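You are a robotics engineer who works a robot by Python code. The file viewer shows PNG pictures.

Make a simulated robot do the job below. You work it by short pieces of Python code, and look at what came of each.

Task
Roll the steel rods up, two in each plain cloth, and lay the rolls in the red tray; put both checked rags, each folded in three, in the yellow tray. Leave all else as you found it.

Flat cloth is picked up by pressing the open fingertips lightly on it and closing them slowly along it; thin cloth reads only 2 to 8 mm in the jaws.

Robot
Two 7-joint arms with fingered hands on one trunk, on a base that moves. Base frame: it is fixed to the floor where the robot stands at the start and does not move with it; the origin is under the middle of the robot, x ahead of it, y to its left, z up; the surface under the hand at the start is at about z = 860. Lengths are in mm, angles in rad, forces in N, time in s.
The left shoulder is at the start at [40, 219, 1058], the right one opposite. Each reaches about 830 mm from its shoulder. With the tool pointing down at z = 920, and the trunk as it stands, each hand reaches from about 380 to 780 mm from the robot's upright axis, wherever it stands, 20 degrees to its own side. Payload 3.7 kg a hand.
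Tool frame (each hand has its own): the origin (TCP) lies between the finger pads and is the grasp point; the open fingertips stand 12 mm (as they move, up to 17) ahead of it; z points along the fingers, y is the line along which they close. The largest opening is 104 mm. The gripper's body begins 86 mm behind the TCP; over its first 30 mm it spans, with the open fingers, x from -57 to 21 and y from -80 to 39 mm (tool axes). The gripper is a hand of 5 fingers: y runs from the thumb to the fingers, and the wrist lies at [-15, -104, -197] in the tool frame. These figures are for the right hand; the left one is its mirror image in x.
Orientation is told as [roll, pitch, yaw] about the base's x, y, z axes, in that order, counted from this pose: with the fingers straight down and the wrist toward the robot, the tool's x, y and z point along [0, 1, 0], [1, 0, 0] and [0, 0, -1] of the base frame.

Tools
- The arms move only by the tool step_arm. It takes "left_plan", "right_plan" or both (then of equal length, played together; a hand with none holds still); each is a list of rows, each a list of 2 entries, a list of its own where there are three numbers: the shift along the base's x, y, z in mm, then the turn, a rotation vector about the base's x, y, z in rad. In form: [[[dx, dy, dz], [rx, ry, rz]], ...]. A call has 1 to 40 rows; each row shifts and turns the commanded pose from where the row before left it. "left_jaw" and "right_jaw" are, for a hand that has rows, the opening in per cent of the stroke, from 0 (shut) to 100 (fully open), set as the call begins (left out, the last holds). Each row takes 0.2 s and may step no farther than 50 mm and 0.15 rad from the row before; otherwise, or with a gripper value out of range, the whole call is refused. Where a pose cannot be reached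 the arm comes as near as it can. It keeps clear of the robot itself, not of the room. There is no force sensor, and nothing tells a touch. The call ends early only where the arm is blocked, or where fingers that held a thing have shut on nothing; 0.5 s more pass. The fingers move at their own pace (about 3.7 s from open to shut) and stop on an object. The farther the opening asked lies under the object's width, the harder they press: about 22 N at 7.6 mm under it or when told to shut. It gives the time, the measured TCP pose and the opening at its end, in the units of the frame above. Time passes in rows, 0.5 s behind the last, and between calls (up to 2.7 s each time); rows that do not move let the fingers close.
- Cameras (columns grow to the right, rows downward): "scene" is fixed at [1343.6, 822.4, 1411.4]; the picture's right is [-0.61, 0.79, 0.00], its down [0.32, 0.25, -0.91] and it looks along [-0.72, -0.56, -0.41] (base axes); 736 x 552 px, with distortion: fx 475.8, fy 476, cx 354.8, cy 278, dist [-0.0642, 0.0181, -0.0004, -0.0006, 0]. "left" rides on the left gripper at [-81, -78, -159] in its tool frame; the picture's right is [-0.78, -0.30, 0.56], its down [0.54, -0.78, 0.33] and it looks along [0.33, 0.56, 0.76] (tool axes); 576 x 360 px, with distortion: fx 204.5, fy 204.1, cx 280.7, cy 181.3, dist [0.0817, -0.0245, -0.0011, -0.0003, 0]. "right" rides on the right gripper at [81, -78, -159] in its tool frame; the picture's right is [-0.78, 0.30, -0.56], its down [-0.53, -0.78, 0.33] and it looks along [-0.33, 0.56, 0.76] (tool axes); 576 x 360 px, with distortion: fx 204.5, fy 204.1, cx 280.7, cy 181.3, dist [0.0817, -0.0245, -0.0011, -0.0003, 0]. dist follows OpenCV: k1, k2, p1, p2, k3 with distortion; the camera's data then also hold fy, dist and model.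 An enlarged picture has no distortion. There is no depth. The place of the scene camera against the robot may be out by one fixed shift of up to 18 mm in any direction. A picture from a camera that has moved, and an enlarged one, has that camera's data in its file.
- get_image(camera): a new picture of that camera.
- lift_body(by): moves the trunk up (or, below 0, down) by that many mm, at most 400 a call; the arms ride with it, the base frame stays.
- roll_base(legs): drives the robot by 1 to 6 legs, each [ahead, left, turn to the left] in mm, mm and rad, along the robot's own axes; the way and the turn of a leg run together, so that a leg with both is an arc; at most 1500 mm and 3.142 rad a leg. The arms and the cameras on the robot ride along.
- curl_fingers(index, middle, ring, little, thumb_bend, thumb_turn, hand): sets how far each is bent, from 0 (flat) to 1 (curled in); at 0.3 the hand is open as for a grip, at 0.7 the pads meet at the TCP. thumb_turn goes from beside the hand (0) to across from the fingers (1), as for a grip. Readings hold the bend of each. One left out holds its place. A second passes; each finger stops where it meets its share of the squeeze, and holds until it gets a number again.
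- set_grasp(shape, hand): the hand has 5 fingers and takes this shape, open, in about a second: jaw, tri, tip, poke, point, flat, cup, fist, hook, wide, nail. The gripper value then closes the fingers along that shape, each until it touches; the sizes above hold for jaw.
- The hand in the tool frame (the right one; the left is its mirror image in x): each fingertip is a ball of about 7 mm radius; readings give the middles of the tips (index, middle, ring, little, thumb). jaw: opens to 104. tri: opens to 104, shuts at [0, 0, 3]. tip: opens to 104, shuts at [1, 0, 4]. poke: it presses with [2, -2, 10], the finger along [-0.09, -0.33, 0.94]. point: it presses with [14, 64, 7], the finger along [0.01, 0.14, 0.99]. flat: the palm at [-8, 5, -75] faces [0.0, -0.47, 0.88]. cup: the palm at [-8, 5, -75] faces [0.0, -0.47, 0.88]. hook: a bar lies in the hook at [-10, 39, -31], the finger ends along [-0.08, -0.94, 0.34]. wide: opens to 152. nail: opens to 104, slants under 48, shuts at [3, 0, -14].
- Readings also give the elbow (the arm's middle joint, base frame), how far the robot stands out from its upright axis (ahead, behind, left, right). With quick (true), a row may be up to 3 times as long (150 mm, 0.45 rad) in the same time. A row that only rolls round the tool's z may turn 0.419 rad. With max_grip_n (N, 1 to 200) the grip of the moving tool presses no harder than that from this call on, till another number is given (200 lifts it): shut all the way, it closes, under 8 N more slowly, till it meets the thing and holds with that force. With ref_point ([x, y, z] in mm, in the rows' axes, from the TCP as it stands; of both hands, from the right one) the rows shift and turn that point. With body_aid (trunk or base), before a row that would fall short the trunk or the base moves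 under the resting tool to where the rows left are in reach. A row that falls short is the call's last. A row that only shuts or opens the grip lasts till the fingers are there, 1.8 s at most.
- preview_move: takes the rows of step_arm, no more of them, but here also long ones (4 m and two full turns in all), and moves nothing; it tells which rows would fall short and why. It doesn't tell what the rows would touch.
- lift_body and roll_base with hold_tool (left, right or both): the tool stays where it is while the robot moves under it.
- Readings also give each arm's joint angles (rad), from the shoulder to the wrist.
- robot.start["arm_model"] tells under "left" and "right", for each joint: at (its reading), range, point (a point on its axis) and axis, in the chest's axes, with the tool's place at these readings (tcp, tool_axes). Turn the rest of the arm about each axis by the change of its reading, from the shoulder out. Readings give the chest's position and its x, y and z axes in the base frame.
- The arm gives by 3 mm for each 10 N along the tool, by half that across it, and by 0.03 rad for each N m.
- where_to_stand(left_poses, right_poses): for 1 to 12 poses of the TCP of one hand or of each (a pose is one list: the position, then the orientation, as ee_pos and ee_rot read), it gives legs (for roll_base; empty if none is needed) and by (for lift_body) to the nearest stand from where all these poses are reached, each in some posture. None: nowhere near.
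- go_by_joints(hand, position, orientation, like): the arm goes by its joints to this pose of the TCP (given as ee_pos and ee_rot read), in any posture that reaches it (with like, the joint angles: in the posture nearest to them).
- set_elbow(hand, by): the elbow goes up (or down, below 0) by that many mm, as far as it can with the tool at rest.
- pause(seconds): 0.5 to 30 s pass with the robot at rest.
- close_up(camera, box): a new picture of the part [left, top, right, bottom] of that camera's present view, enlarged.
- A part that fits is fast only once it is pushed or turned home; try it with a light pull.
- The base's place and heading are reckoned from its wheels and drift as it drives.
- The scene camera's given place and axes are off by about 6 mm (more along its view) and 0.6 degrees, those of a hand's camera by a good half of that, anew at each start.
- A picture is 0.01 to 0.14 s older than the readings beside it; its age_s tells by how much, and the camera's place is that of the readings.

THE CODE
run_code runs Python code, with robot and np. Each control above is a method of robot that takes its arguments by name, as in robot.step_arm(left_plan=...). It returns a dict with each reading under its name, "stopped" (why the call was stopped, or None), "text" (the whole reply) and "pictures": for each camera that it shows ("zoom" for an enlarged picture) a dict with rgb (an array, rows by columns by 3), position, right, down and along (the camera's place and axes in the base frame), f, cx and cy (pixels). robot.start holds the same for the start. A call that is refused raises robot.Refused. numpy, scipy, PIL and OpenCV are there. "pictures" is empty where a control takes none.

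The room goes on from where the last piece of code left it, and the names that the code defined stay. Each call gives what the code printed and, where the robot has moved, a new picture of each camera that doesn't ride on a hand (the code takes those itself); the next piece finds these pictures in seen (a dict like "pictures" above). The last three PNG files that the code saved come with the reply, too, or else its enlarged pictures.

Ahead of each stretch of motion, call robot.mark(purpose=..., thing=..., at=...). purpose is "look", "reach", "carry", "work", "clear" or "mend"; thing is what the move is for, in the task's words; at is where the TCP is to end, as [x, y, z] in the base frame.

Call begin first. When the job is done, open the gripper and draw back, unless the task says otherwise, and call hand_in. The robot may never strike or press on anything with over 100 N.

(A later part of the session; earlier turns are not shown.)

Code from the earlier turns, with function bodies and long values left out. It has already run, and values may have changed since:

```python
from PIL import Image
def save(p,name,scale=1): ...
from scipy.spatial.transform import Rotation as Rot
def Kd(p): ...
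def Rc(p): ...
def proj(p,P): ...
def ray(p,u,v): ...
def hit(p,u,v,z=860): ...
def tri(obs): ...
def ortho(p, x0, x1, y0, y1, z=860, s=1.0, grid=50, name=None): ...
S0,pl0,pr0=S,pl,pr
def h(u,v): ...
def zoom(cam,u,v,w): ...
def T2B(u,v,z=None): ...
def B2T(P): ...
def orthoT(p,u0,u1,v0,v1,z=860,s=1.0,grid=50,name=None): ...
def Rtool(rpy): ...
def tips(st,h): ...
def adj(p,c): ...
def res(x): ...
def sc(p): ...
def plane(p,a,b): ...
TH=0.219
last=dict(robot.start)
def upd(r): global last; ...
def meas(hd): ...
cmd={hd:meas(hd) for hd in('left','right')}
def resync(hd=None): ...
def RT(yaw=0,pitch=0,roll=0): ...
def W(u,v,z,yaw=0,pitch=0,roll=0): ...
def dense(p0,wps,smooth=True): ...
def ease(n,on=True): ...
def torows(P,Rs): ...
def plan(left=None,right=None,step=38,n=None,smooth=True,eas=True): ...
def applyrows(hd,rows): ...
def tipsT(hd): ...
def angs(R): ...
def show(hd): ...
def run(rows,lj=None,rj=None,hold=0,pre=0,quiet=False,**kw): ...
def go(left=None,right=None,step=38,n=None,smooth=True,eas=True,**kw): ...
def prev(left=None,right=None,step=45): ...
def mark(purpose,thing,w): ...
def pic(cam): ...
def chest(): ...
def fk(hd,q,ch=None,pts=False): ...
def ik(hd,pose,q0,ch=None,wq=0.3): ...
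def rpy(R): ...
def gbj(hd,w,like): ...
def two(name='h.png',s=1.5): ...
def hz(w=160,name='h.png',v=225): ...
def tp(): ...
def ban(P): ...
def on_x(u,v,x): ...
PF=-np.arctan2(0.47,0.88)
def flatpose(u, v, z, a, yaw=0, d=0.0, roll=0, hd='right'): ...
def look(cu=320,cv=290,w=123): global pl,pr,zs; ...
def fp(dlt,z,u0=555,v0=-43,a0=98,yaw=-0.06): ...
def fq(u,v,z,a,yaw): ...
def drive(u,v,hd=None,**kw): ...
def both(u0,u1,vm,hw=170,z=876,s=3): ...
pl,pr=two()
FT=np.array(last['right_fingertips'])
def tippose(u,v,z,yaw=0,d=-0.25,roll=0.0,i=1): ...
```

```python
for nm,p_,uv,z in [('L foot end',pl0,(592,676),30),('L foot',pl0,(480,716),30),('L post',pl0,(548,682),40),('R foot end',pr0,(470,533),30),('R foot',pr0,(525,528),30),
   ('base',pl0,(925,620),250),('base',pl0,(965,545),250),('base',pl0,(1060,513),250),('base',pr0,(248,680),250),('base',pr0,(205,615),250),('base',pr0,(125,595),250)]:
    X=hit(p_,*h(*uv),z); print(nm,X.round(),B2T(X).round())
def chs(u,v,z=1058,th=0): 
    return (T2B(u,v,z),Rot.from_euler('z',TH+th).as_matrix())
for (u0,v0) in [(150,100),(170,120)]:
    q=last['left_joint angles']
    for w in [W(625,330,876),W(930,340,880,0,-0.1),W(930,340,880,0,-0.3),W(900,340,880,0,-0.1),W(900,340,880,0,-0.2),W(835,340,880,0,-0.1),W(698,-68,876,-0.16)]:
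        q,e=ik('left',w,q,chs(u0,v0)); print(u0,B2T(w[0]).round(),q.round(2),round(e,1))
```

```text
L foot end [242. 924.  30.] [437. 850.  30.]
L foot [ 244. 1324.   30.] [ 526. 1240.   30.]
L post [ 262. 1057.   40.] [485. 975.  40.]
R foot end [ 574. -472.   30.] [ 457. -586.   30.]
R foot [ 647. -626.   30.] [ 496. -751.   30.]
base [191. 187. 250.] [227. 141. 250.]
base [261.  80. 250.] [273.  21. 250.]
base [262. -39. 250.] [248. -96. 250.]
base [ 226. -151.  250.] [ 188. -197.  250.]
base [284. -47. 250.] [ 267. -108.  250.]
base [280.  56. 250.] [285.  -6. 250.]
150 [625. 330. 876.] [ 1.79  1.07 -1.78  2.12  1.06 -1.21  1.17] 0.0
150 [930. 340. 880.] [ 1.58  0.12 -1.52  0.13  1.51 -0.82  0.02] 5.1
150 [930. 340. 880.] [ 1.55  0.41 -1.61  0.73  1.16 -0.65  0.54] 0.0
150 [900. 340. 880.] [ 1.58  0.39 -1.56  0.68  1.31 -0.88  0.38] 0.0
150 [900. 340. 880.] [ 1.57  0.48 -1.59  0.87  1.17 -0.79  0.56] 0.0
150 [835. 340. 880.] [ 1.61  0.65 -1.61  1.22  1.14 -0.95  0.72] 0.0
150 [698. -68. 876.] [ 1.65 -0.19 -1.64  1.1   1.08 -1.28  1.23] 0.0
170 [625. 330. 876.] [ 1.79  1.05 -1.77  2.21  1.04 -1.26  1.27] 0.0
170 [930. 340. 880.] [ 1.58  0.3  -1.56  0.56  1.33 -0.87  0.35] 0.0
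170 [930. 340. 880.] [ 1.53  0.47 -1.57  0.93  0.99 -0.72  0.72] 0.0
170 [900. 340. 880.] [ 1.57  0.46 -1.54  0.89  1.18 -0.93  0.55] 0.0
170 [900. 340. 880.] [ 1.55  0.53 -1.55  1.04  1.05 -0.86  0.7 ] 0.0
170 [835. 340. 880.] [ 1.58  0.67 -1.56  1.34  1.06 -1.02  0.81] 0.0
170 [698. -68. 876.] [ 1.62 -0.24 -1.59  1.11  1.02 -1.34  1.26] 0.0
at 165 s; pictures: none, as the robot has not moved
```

```python
wr=W(440,-30,965,0.0,0.0)
mark('clear','plain cloth',wr)
r=go(right=[fq(637,342,905,38,0.03),W(540,240,890,0.0,-0.3),W(470,80,950,0,-0.08),wr],step=38)
upd(robot.set_grasp(shape='tri',hand='right'))
look(440,340,170); orthoT(pl,520,760,180,480,z=878,s=3,grid=20,name='o0.png')
mark('reach','roll',W(625,330,875))
r=drive(160,110)
look(400,345,330); orthoT(pl,560,1060,140,560,z=870,s=2,grid=20,name='o.png')
```

```text
right T [440.7 -29.3 965.1] ypr [-0.001  0.001  0.002] err [0.7 0.7 0.1] w 167.4 q [ 2.21  1.47 -1.88  2.05  1.41 -1.29  0.61] t 169.1
leg [ 157.399 -235.515   -0.01 ] at [162.5 100.3] 0.001 None [650.0, 400.0, 480.0, 600.0]
left T [732.2 284.6 965.7] ypr [-0.043  0.056  0.002] err [0. 0. 0.] w 81.8 q [ 1.9   0.73 -1.7   1.62  1.37 -1.27  0.89] t 172.6
right T [ 594.  -276.   964.7] ypr [-0.017  0.002  0.002] err [0. 0. 0.] w 98.1 q [ 2.21  1.47 -1.89  2.05  1.41 -1.29  0.61] t 172.6
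at 173 s; pictures: scene, h.png, s.png, o.png
```

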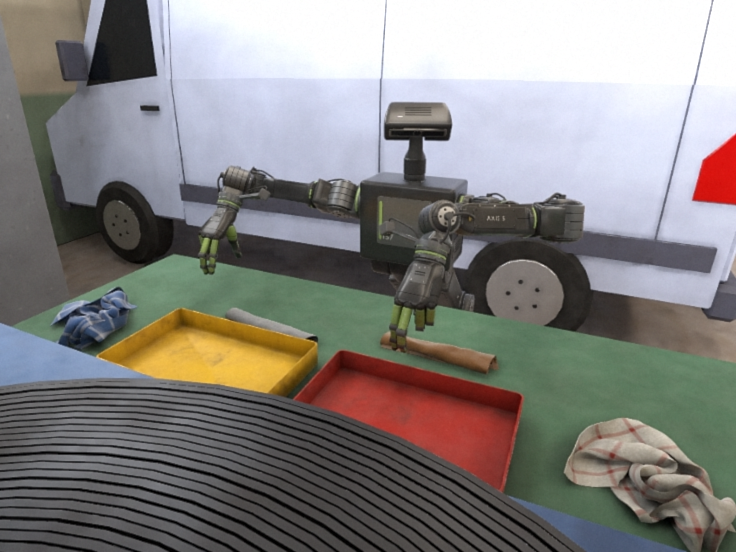

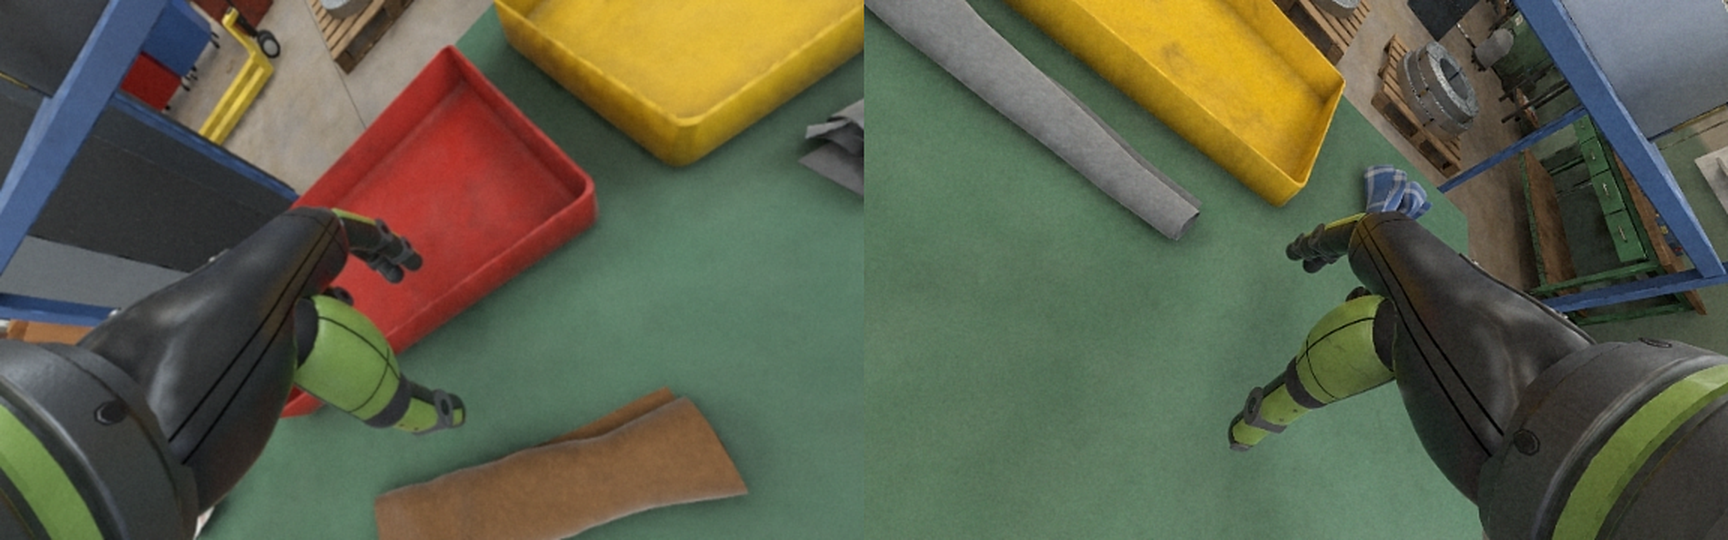

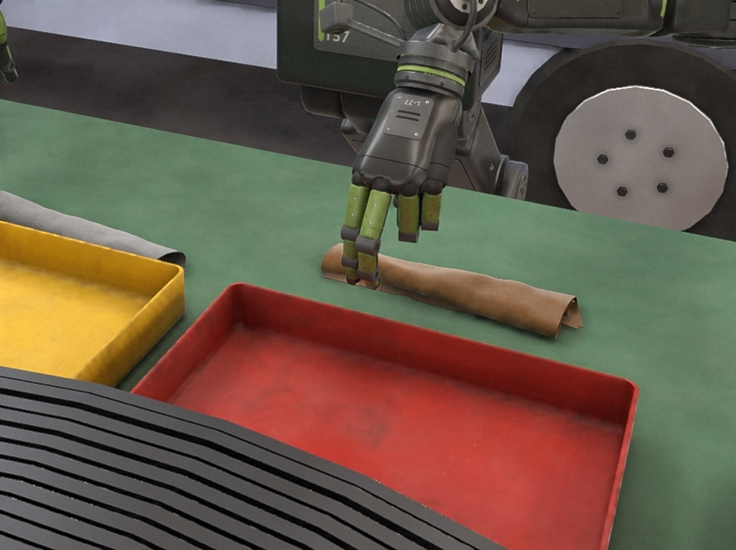

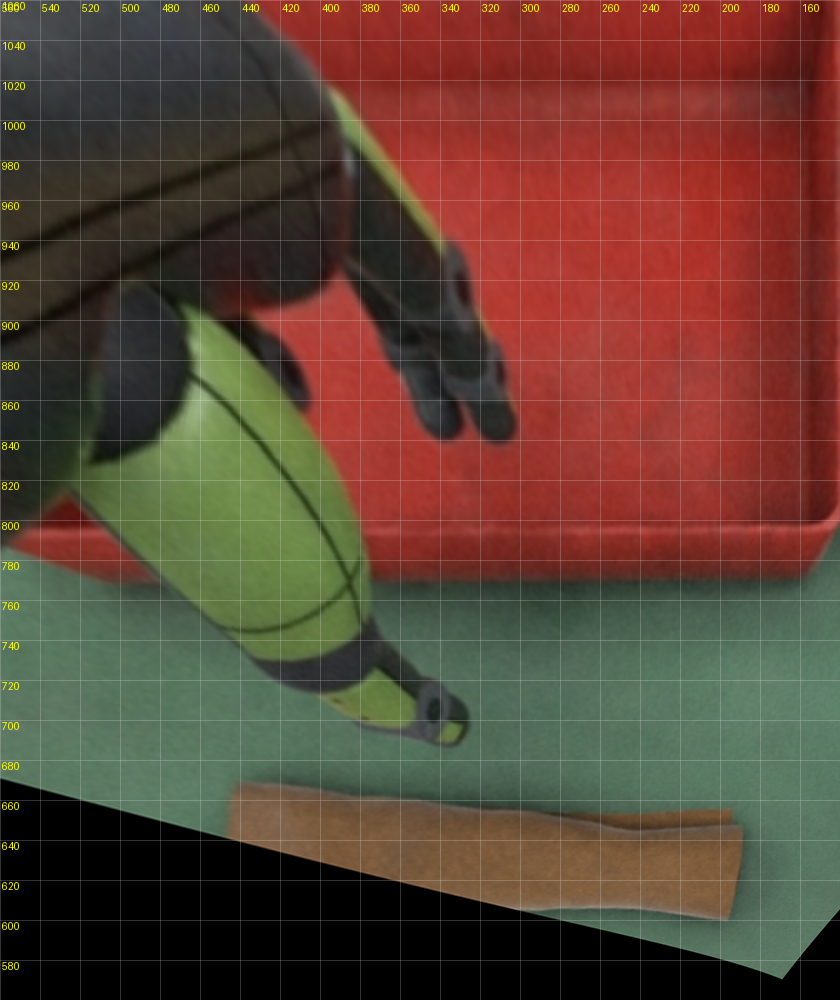

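```python
r=go(left=[W(660,318,935,-0.04,0.02),W(629,329,908,-0.03,0.0),W(629,329,874.5,-0.03,-0.015)],step=25,lj=66)
zl0=zoom('left',300,215,240); save(zl0,'l0.png',1.5)
r=go(left=[cmd['left']],n=1,lj=0,max_grip_n=18,hold=3)
tp(); zs=zoom('scene',440,345,150); save(zs,'s.png'); zl=zoom('left',300,215,240); save(zl,'l.png',1.5)
```

```text
left T [628.5 329.3 875. ] ypr [-0.032 -0.01  -0.005] err [-0.5  0.3  0.5] w 69.1 q [ 1.8   1.09 -1.8   2.17  1.05 -1.18  1.17] t 174.5
left T [628.2 329.8 875. ] ypr [-0.034 -0.014  0.   ] err [-0.8  0.8  0.5] w 3.3 q [ 1.8   1.09 -1.8   2.17  1.04 -1.18  1.18] t 178.6
left [[628.4, 325.2, 872.1], [627.5, 338.7, 871.0], [602.4, 330.3, 871.1]] [0.71, 0.72, 1.0, 1.0, 0.58, 1.0]
right [[653.1, -269.4, 962.0], [652.2, -286.1, 960.8], [534.4, -274.6, 964.8]] [0.3, 0.3, 0.95, 0.96, 0.14, 0.97]
at 179 s; pictures: scene, l0.png, s.png, l.png
```

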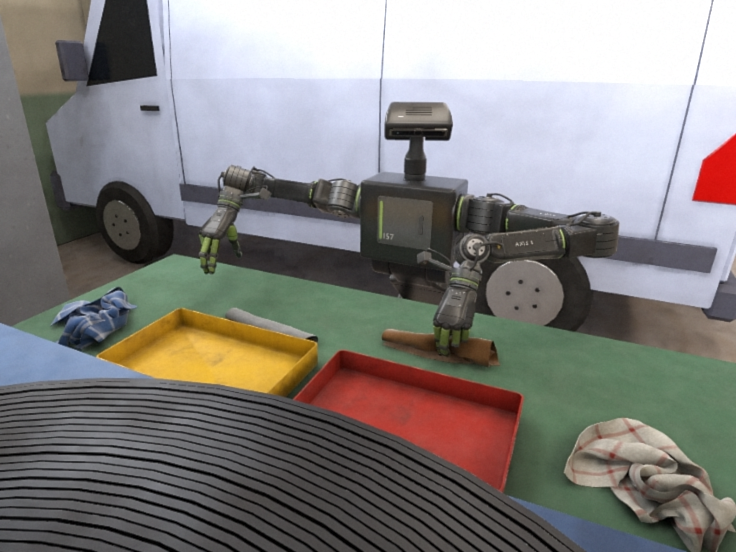

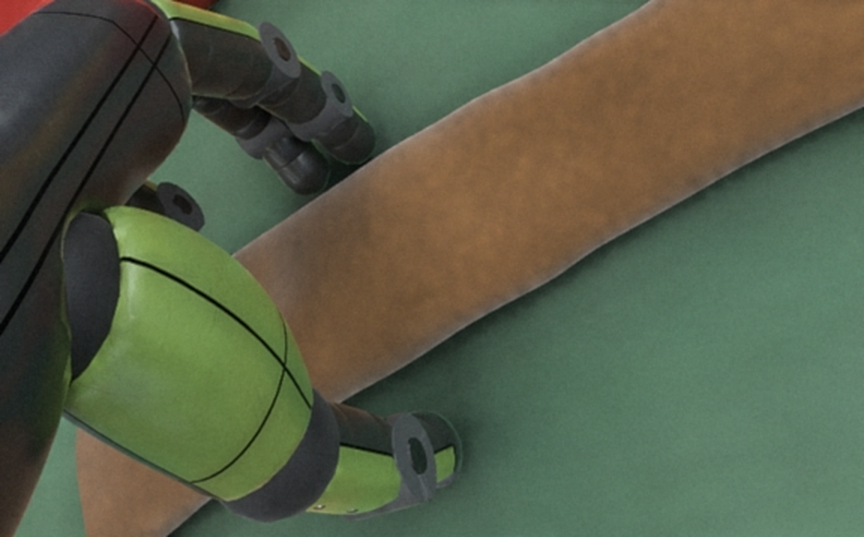

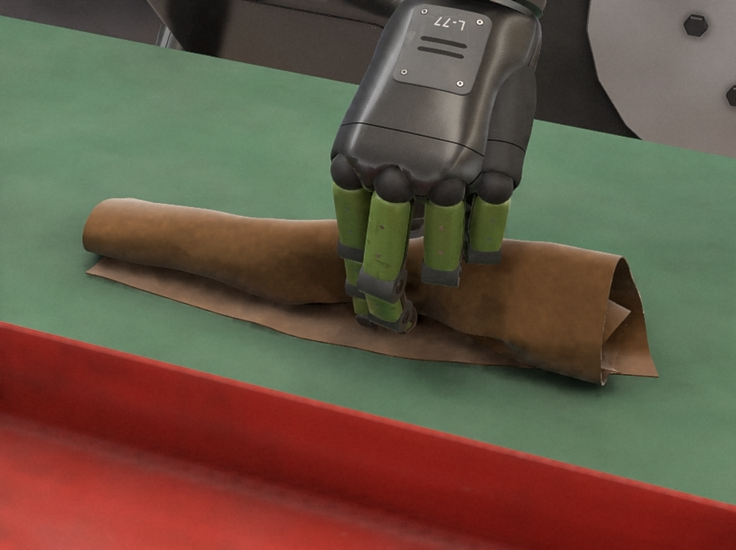

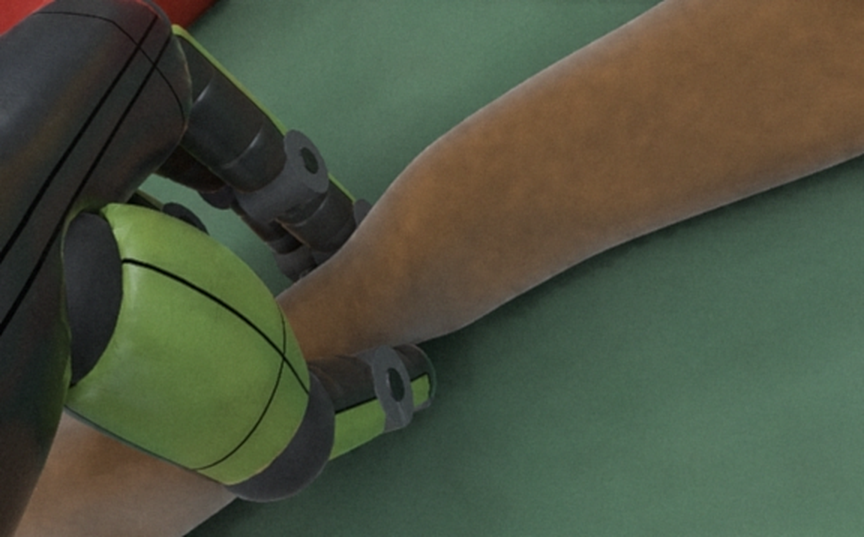

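```python
mark('carry','roll',W(905,340,878))
r=go(left=[W(629,329,900,-0.03,-0.015)],n=4)
tp(); zs=zoom('scene',440,340,150); save(zs,'s.png'); zl=zoom('left',300,215,300); save(zl,'l.png',1.5)
```

```text
left T [629.  330.1 899.8] ypr [-0.034 -0.02   0.002] err [ 0.   1.1 -0.2] w 3.3 q [ 1.84  1.09 -1.76  2.16  1.11 -1.23  1.14] t 180.5
left [[629.3, 325.5, 896.9], [627.6, 339.3, 898.0], [603.6, 329.8, 897.2]] [0.71, 0.72, 1.0, 1.0, 0.58, 1.0]
right [[653.6, -269.3, 961.9], [652.7, -286.0, 960.7], [534.9, -274.5, 964.7]] [0.3, 0.3, 0.95, 0.96, 0.14, 0.97]
at 181 s; pictures: scene, s.png, l.png
```

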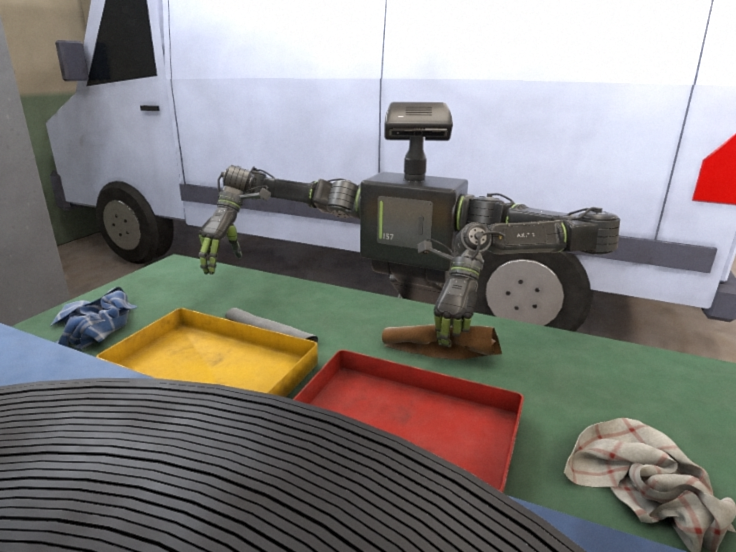

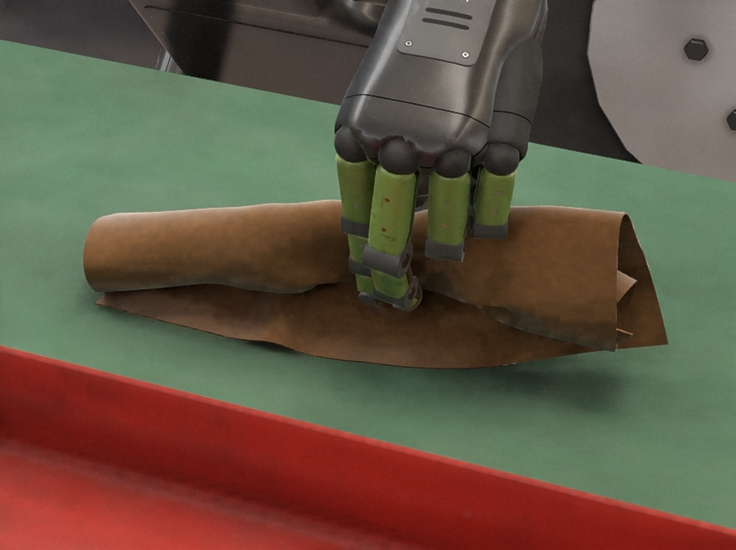

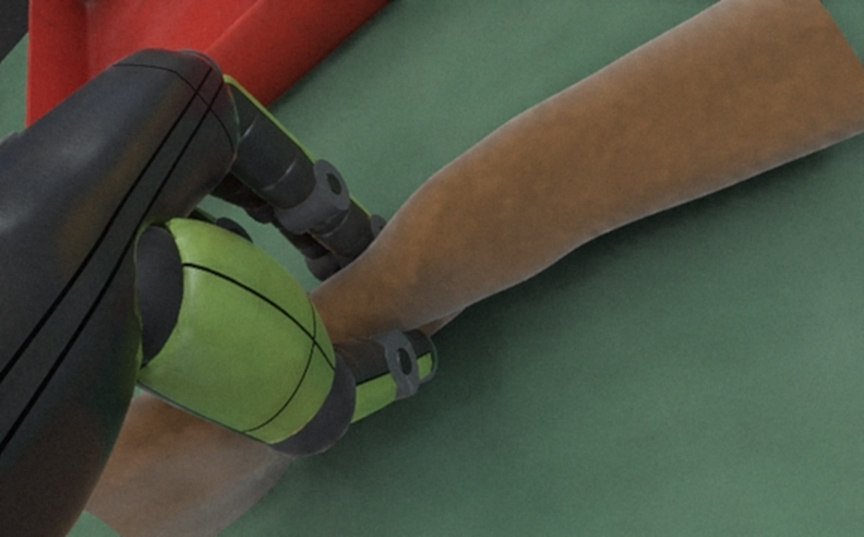

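```python
r=go(left=[W(632,329,945,-0.03,-0.015,-0.07)],n=5)
tp(); zs=zoom('scene',440,325,150); save(zs,'s.png'); pl,pr=two()
```

```text
left T [631.6 330.8 944.6] ypr [-0.034 -0.017 -0.066] err [-0.4  1.8 -0.4] w 3.3 q [ 1.9   1.12 -1.68  2.12  1.26 -1.24  1.06] t 181.8
left [[631.8, 326.0, 942.0], [630.1, 339.8, 942.2], [607.5, 331.8, 941.1]] [0.71, 0.72, 1.0, 1.0, 0.58, 1.0]
right [[653.7, -269.2, 961.9], [652.8, -285.9, 960.7], [535.0, -274.4, 964.7]] [0.3, 0.3, 0.95, 0.96, 0.14, 0.97]
at 182 s; pictures: scene, s.png, h.png
```

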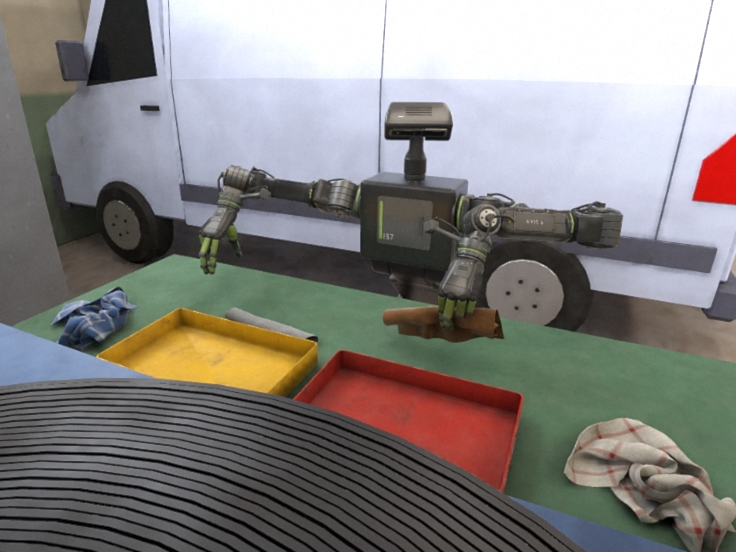

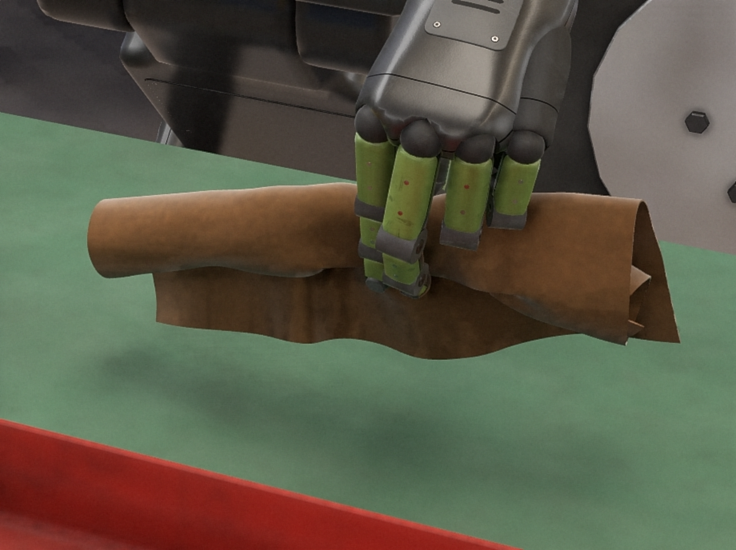

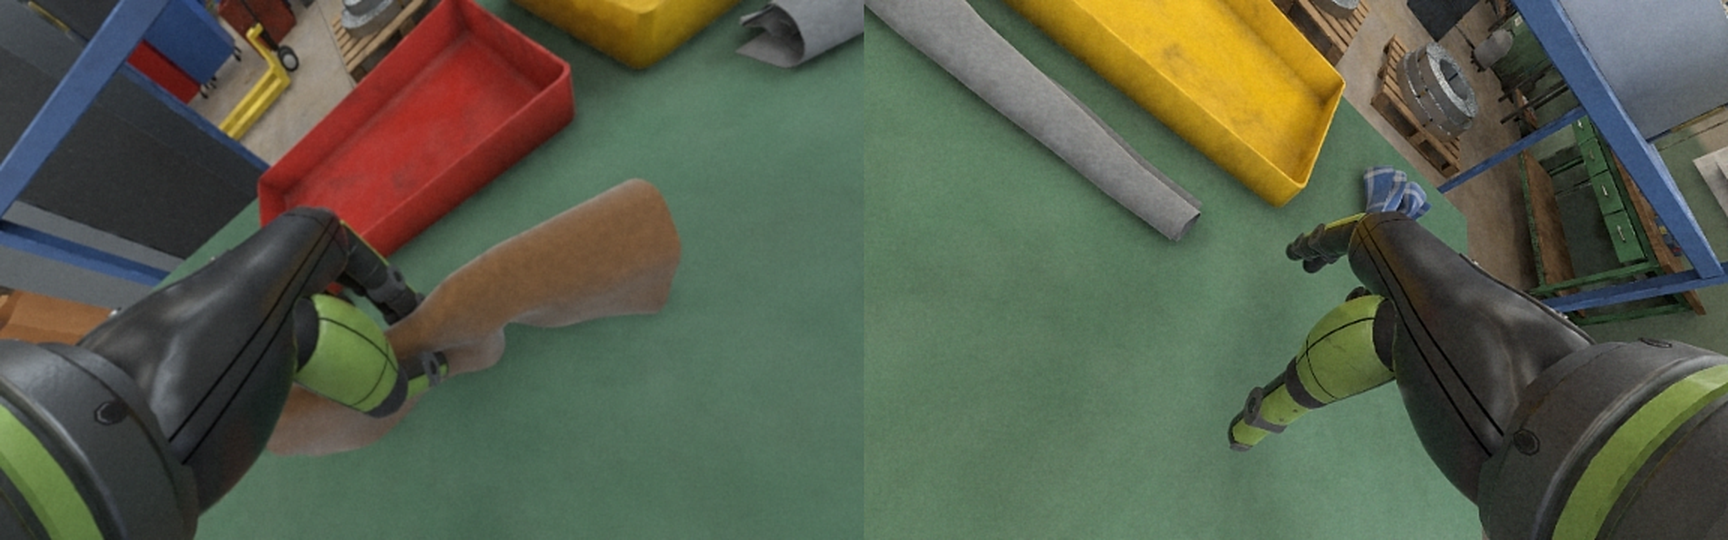

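```python
path=[W(690,332,985,-0.04,-0.03,-0.07),W(860,345,985,-0.06,-0.12,-0.08),W(948,348,945,-0.06,-0.2,-0.08),W(952,348,918,-0.06,-0.2,-0.07)]
r=prev(left=path+[W(920,348,881,-0.06,-0.1,-0.02)])
if 'every row' in r['text']:
    mark('carry','roll',W(920,348,881))
    r=go(left=path,step=26)
    tp(); look(410,410,220)
```

```text
left hand would fall short: row 9 (row 9: the arm is stretched; short by 14.0 mm and 0.0 rad; another posture of the arm reaches the last pose; with body_aid the robot looks for a place from which the rows are in reach)
left fingertips at the last pose, as now bent (base frame): [[823.0, 536.0, 878.0], [819.0, 550.0, 878.0], [807.0, 565.0, 945.0], [804.0, 577.0, 950.0], [799.0, 537.0, 876.0]]
at 182 s; pictures: scene
```

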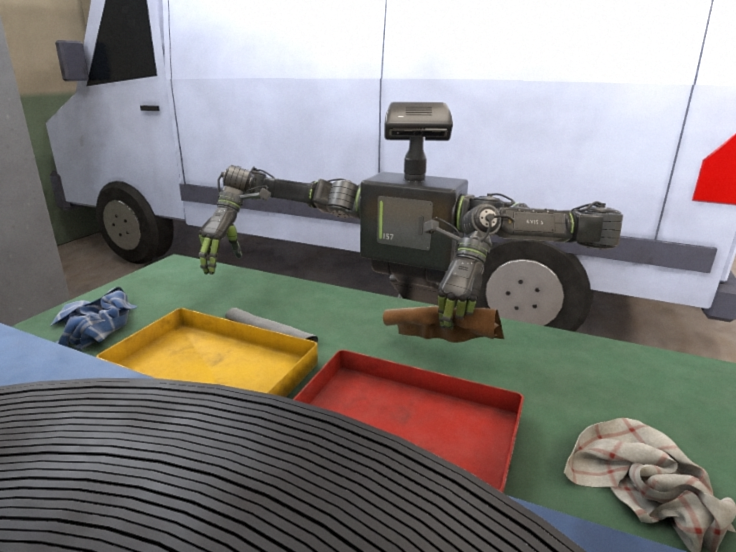

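```python
path=[W(690,332,985,-0.04,-0.05,-0.07),W(850,345,980,-0.06,-0.2,-0.08),W(930,348,942,-0.06,-0.3,-0.08),W(942,348,916,-0.06,-0.3,-0.07)]
r=prev(left=path+[W(910,348,881,-0.06,-0.12,-0.02)])
if 'every row' in r['text']:
    mark('carry','roll',W(910,348,881))
    r=go(left=path,step=26)
    tp(); look(410,410,220)
```

```text
every row is in reach
left fingertips at the last pose, as now bent (base frame): [[813.0, 534.0, 878.0], [809.0, 548.0, 878.0], [795.0, 563.0, 945.0], [793.0, 575.0, 949.0], [789.0, 535.0, 875.0]]
left T [942.3 349.4 916. ] ypr [-0.058 -0.3   -0.07 ] err [0.3 1.4 0. ] w 3.3 q [ 1.59  0.45 -1.56  0.7   1.4  -0.66  0.29] t 185.7
left [[943.2, 344.6, 913.7], [941.5, 357.6, 911.3], [920.5, 349.4, 906.5]] [0.71, 0.72, 1.0, 1.0, 0.58, 1.0]
right [[653.7, -269.7, 961.7], [652.9, -286.4, 960.5], [535.0, -274.9, 964.5]] [0.3, 0.3, 0.95, 0.96, 0.14, 0.97]
at 186 s; pictures: scene, h.png, s.png
```

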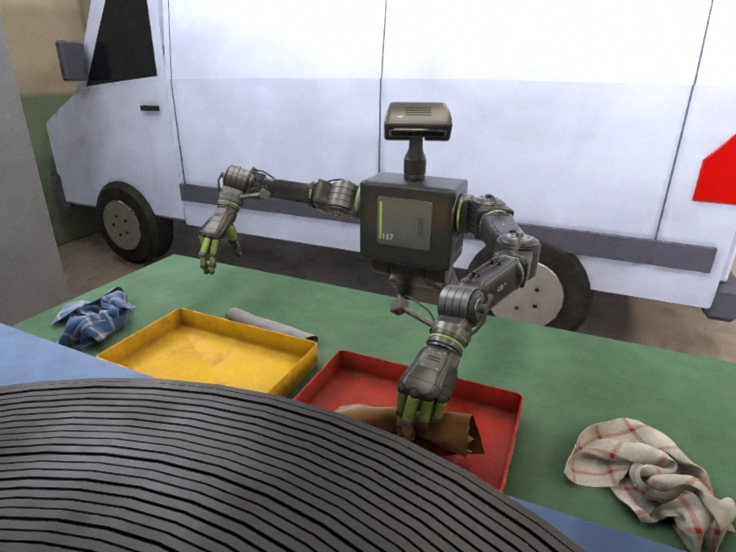

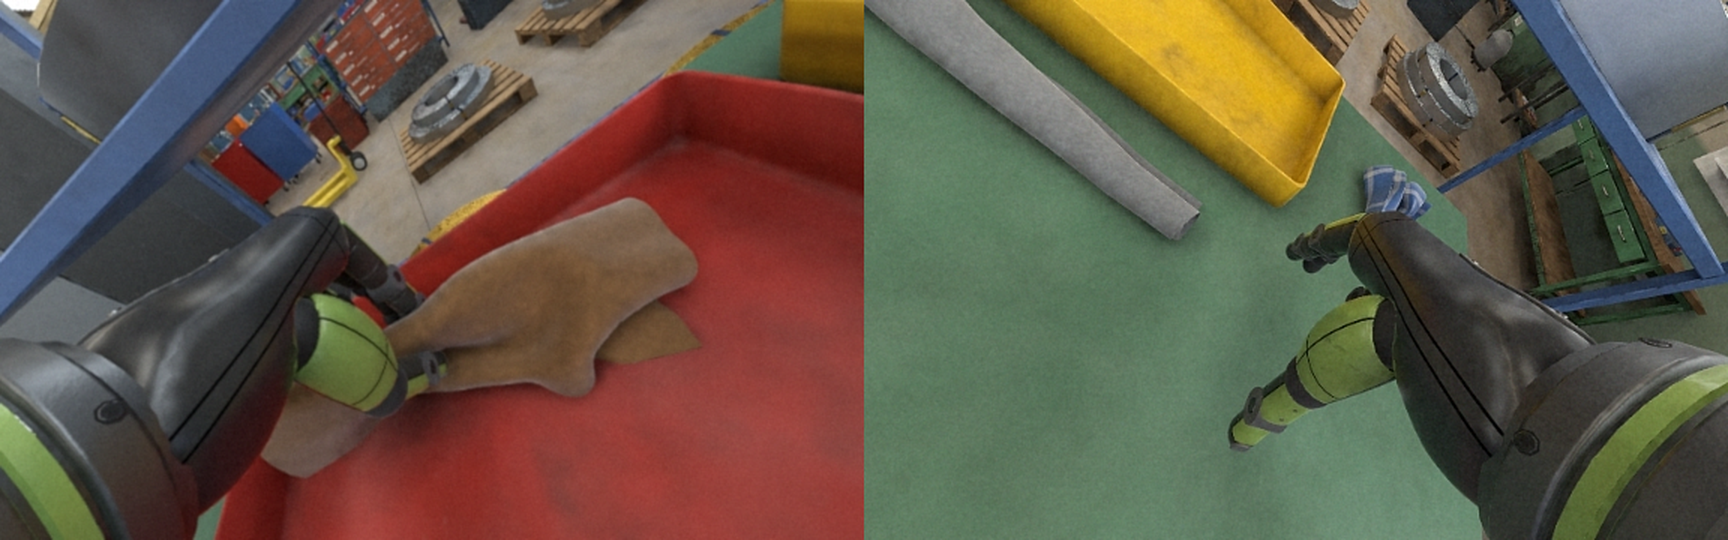

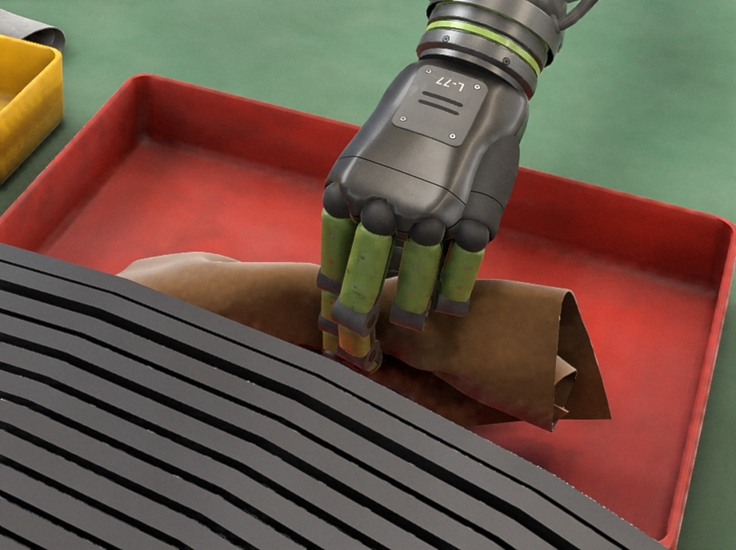

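```python
mark('carry','roll',W(826,348,881))
r=go(left=[W(920,348,921,-0.07,-0.22,-0.07),W(875,348,908,-0.07,-0.1,-0.07),W(840,348,892,-0.07,-0.03,-0.04)],step=16)
tp(); look(420,390,220)
```

```text
left T [839.8 349.5 893.1] ypr [-0.067 -0.028 -0.04 ] err [-0.2  1.5  1.1] w 3.3 q [ 1.68  0.67 -1.68  1.16  1.38 -0.95  0.53] t 187.9
left [[839.9, 344.8, 890.4], [837.9, 357.9, 889.2], [816.8, 351.0, 890.8]] [0.71, 0.72, 1.0, 1.0, 0.58, 1.0]
right [[653.9, -269.6, 961.6], [653.0, -286.2, 960.4], [535.2, -274.7, 964.4]] [0.3, 0.3, 0.95, 0.96, 0.14, 0.97]
at 188 s; pictures: scene, h.png, s.png
```

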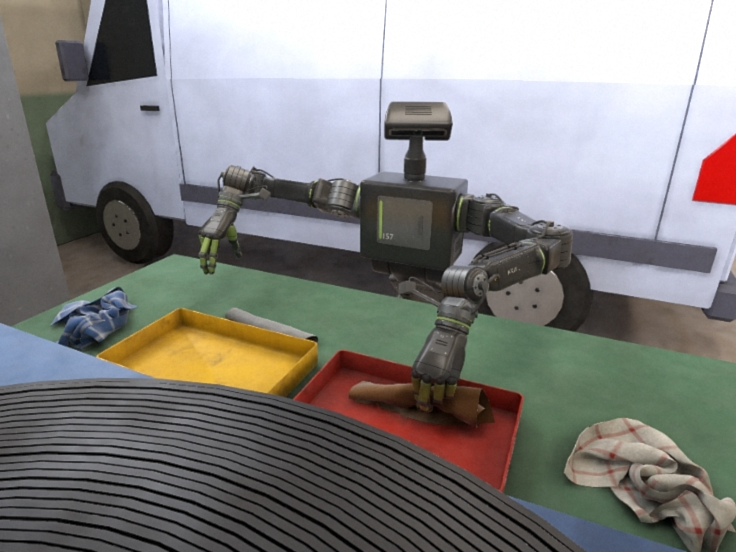

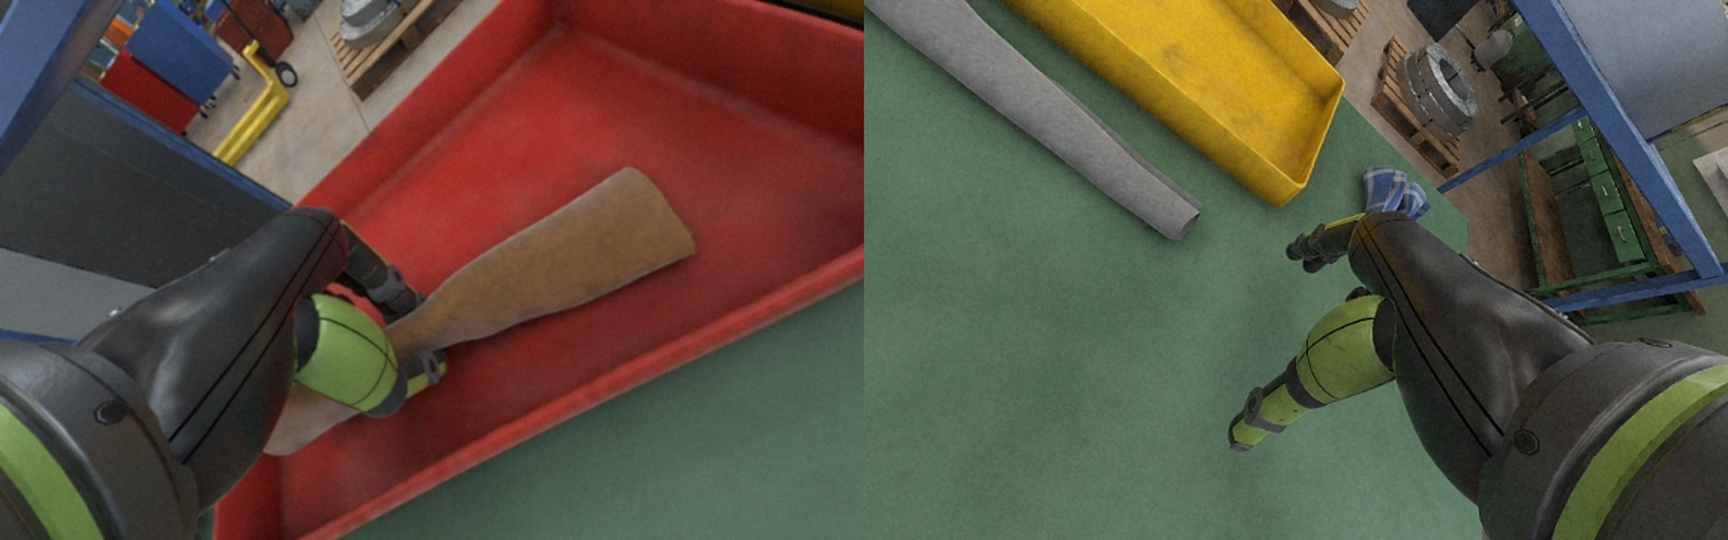

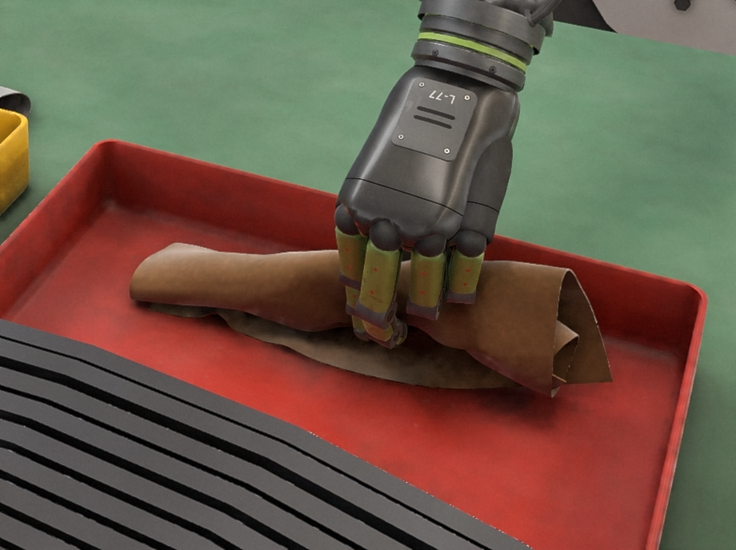

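```python
r=go(left=[W(826,348,880,-0.06,0.04,-0.01)],n=3)
mark('clear','roll',W(835,345,945))
r=go(left=[W(846,348,882,-0.06,0.06,0.0)],n=10,eas=False,lj=62)
zs0=zoom('scene',420,390,220); save(zs0,'s0.png')
r=go(left=[W(846,348,915,-0.06,0.04,0.0),W(830,320,960,-0.07,0.0,0.0)],step=22)
tp(); look(420,390,220)
```

```text
left T [826.2 349.1 881.3] ypr [-0.06   0.04  -0.014] err [0.2 1.1 1.3] w 3.3 q [ 1.68  0.66 -1.69  1.17  1.38 -1.01  0.54] t 189.6
left T [847.2 348.4 884.4] ypr [-0.062  0.051  0.   ] err [1.2 0.4 2.4] w 62.7 q [ 1.66  0.57 -1.67  1.    1.42 -1.02  0.44] t 192.1
left T [830.1 321.7 960.4] ypr [-0.069 -0.002  0.002] err [0.1 1.7 0.4] w 65.8 q [ 1.81  0.59 -1.66  1.15  1.41 -1.12  0.55] t 193.7
left [[868.0, 310.3, 956.2], [870.7, 328.0, 955.5], [790.1, 324.2, 957.5]] [0.45, 0.45, 0.95, 0.96, 0.44, 0.99]
right [[653.5, -270.1, 961.6], [652.6, -286.8, 960.4], [534.8, -275.3, 964.4]] [0.3, 0.3, 0.95, 0.96, 0.14, 0.97]
at 194 s; pictures: scene, s0.png, h.png, s.png
```

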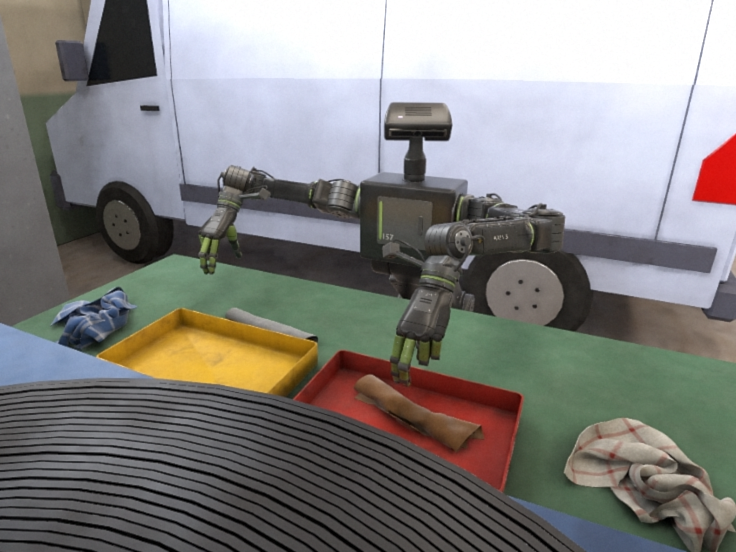

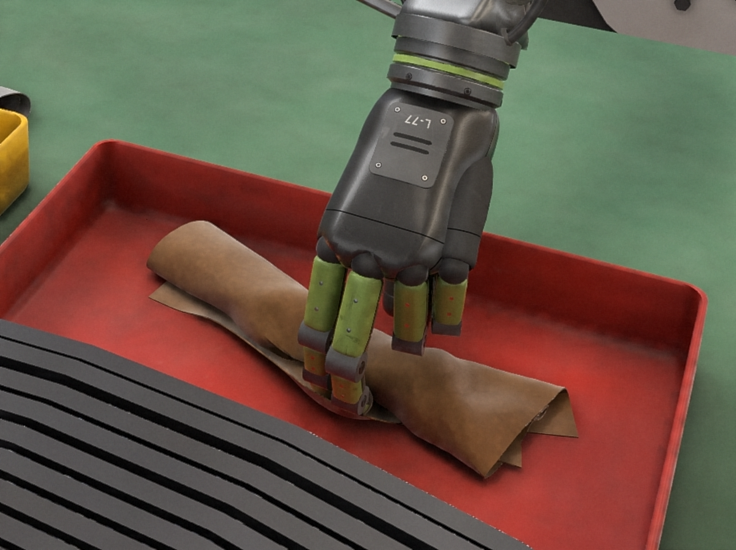

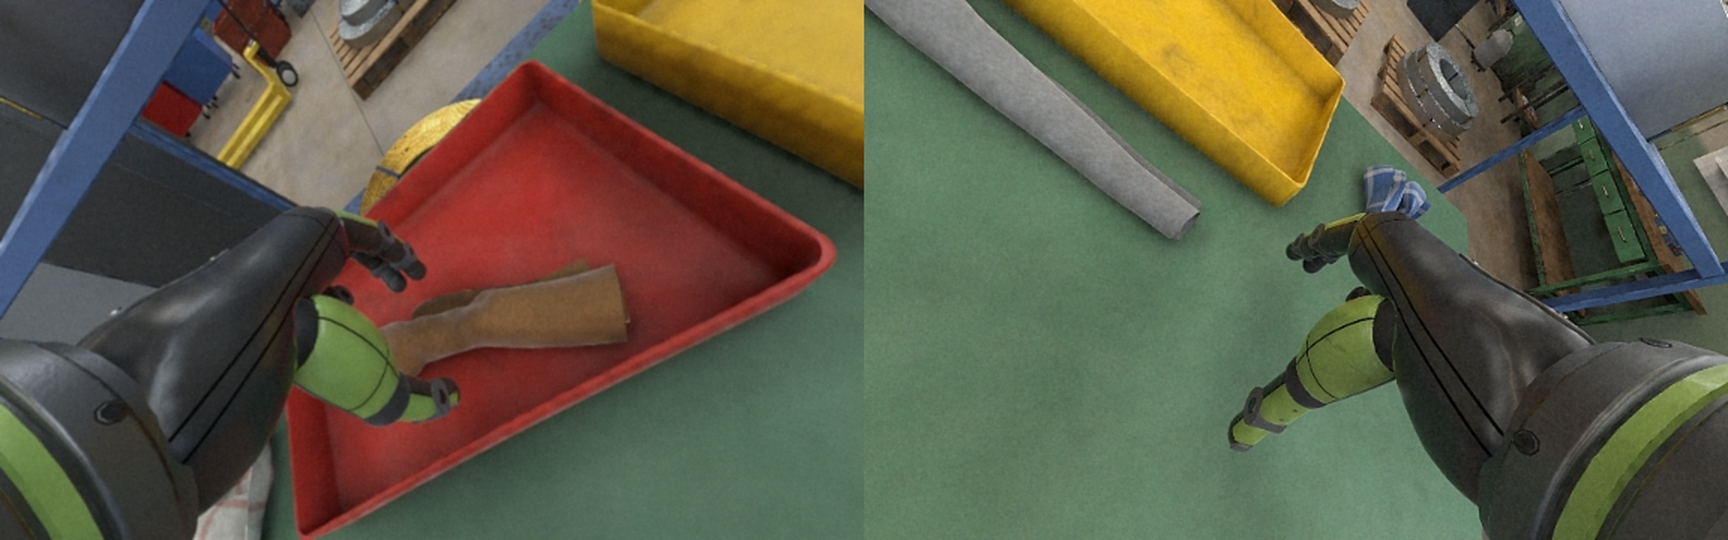

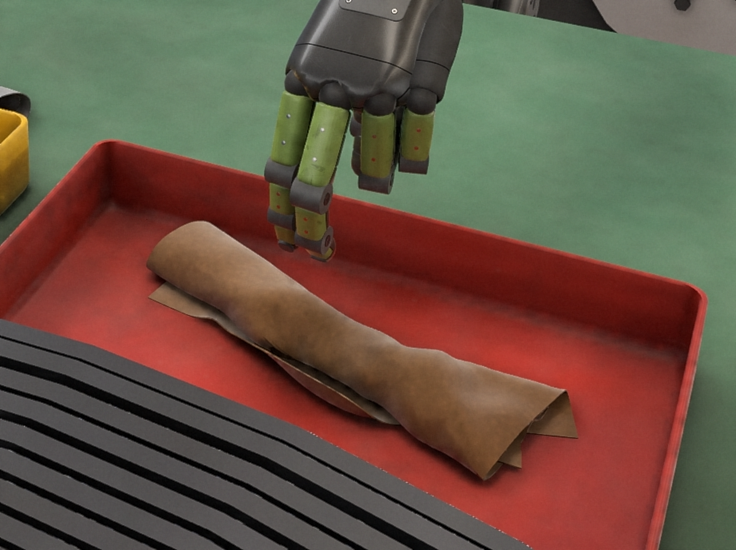

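```python
i1=orthoT(sc(zs),740,1040,130,560,z=872,s=2,grid=20); i2=orthoT(pl,740,1040,130,560,z=875,s=2,grid=20)
Image.fromarray(np.hstack([np.array(i1),np.array(i2)])).save('o.png')
orthoT(pr,620,800,-240,80,z=876,s=3,grid=20,name='o2.png')
zz=zoom('scene',425,412,130); save(zz,'s.png',1.5)
```

```text
at 194 s; pictures: o.png, o2.png, s.png
```

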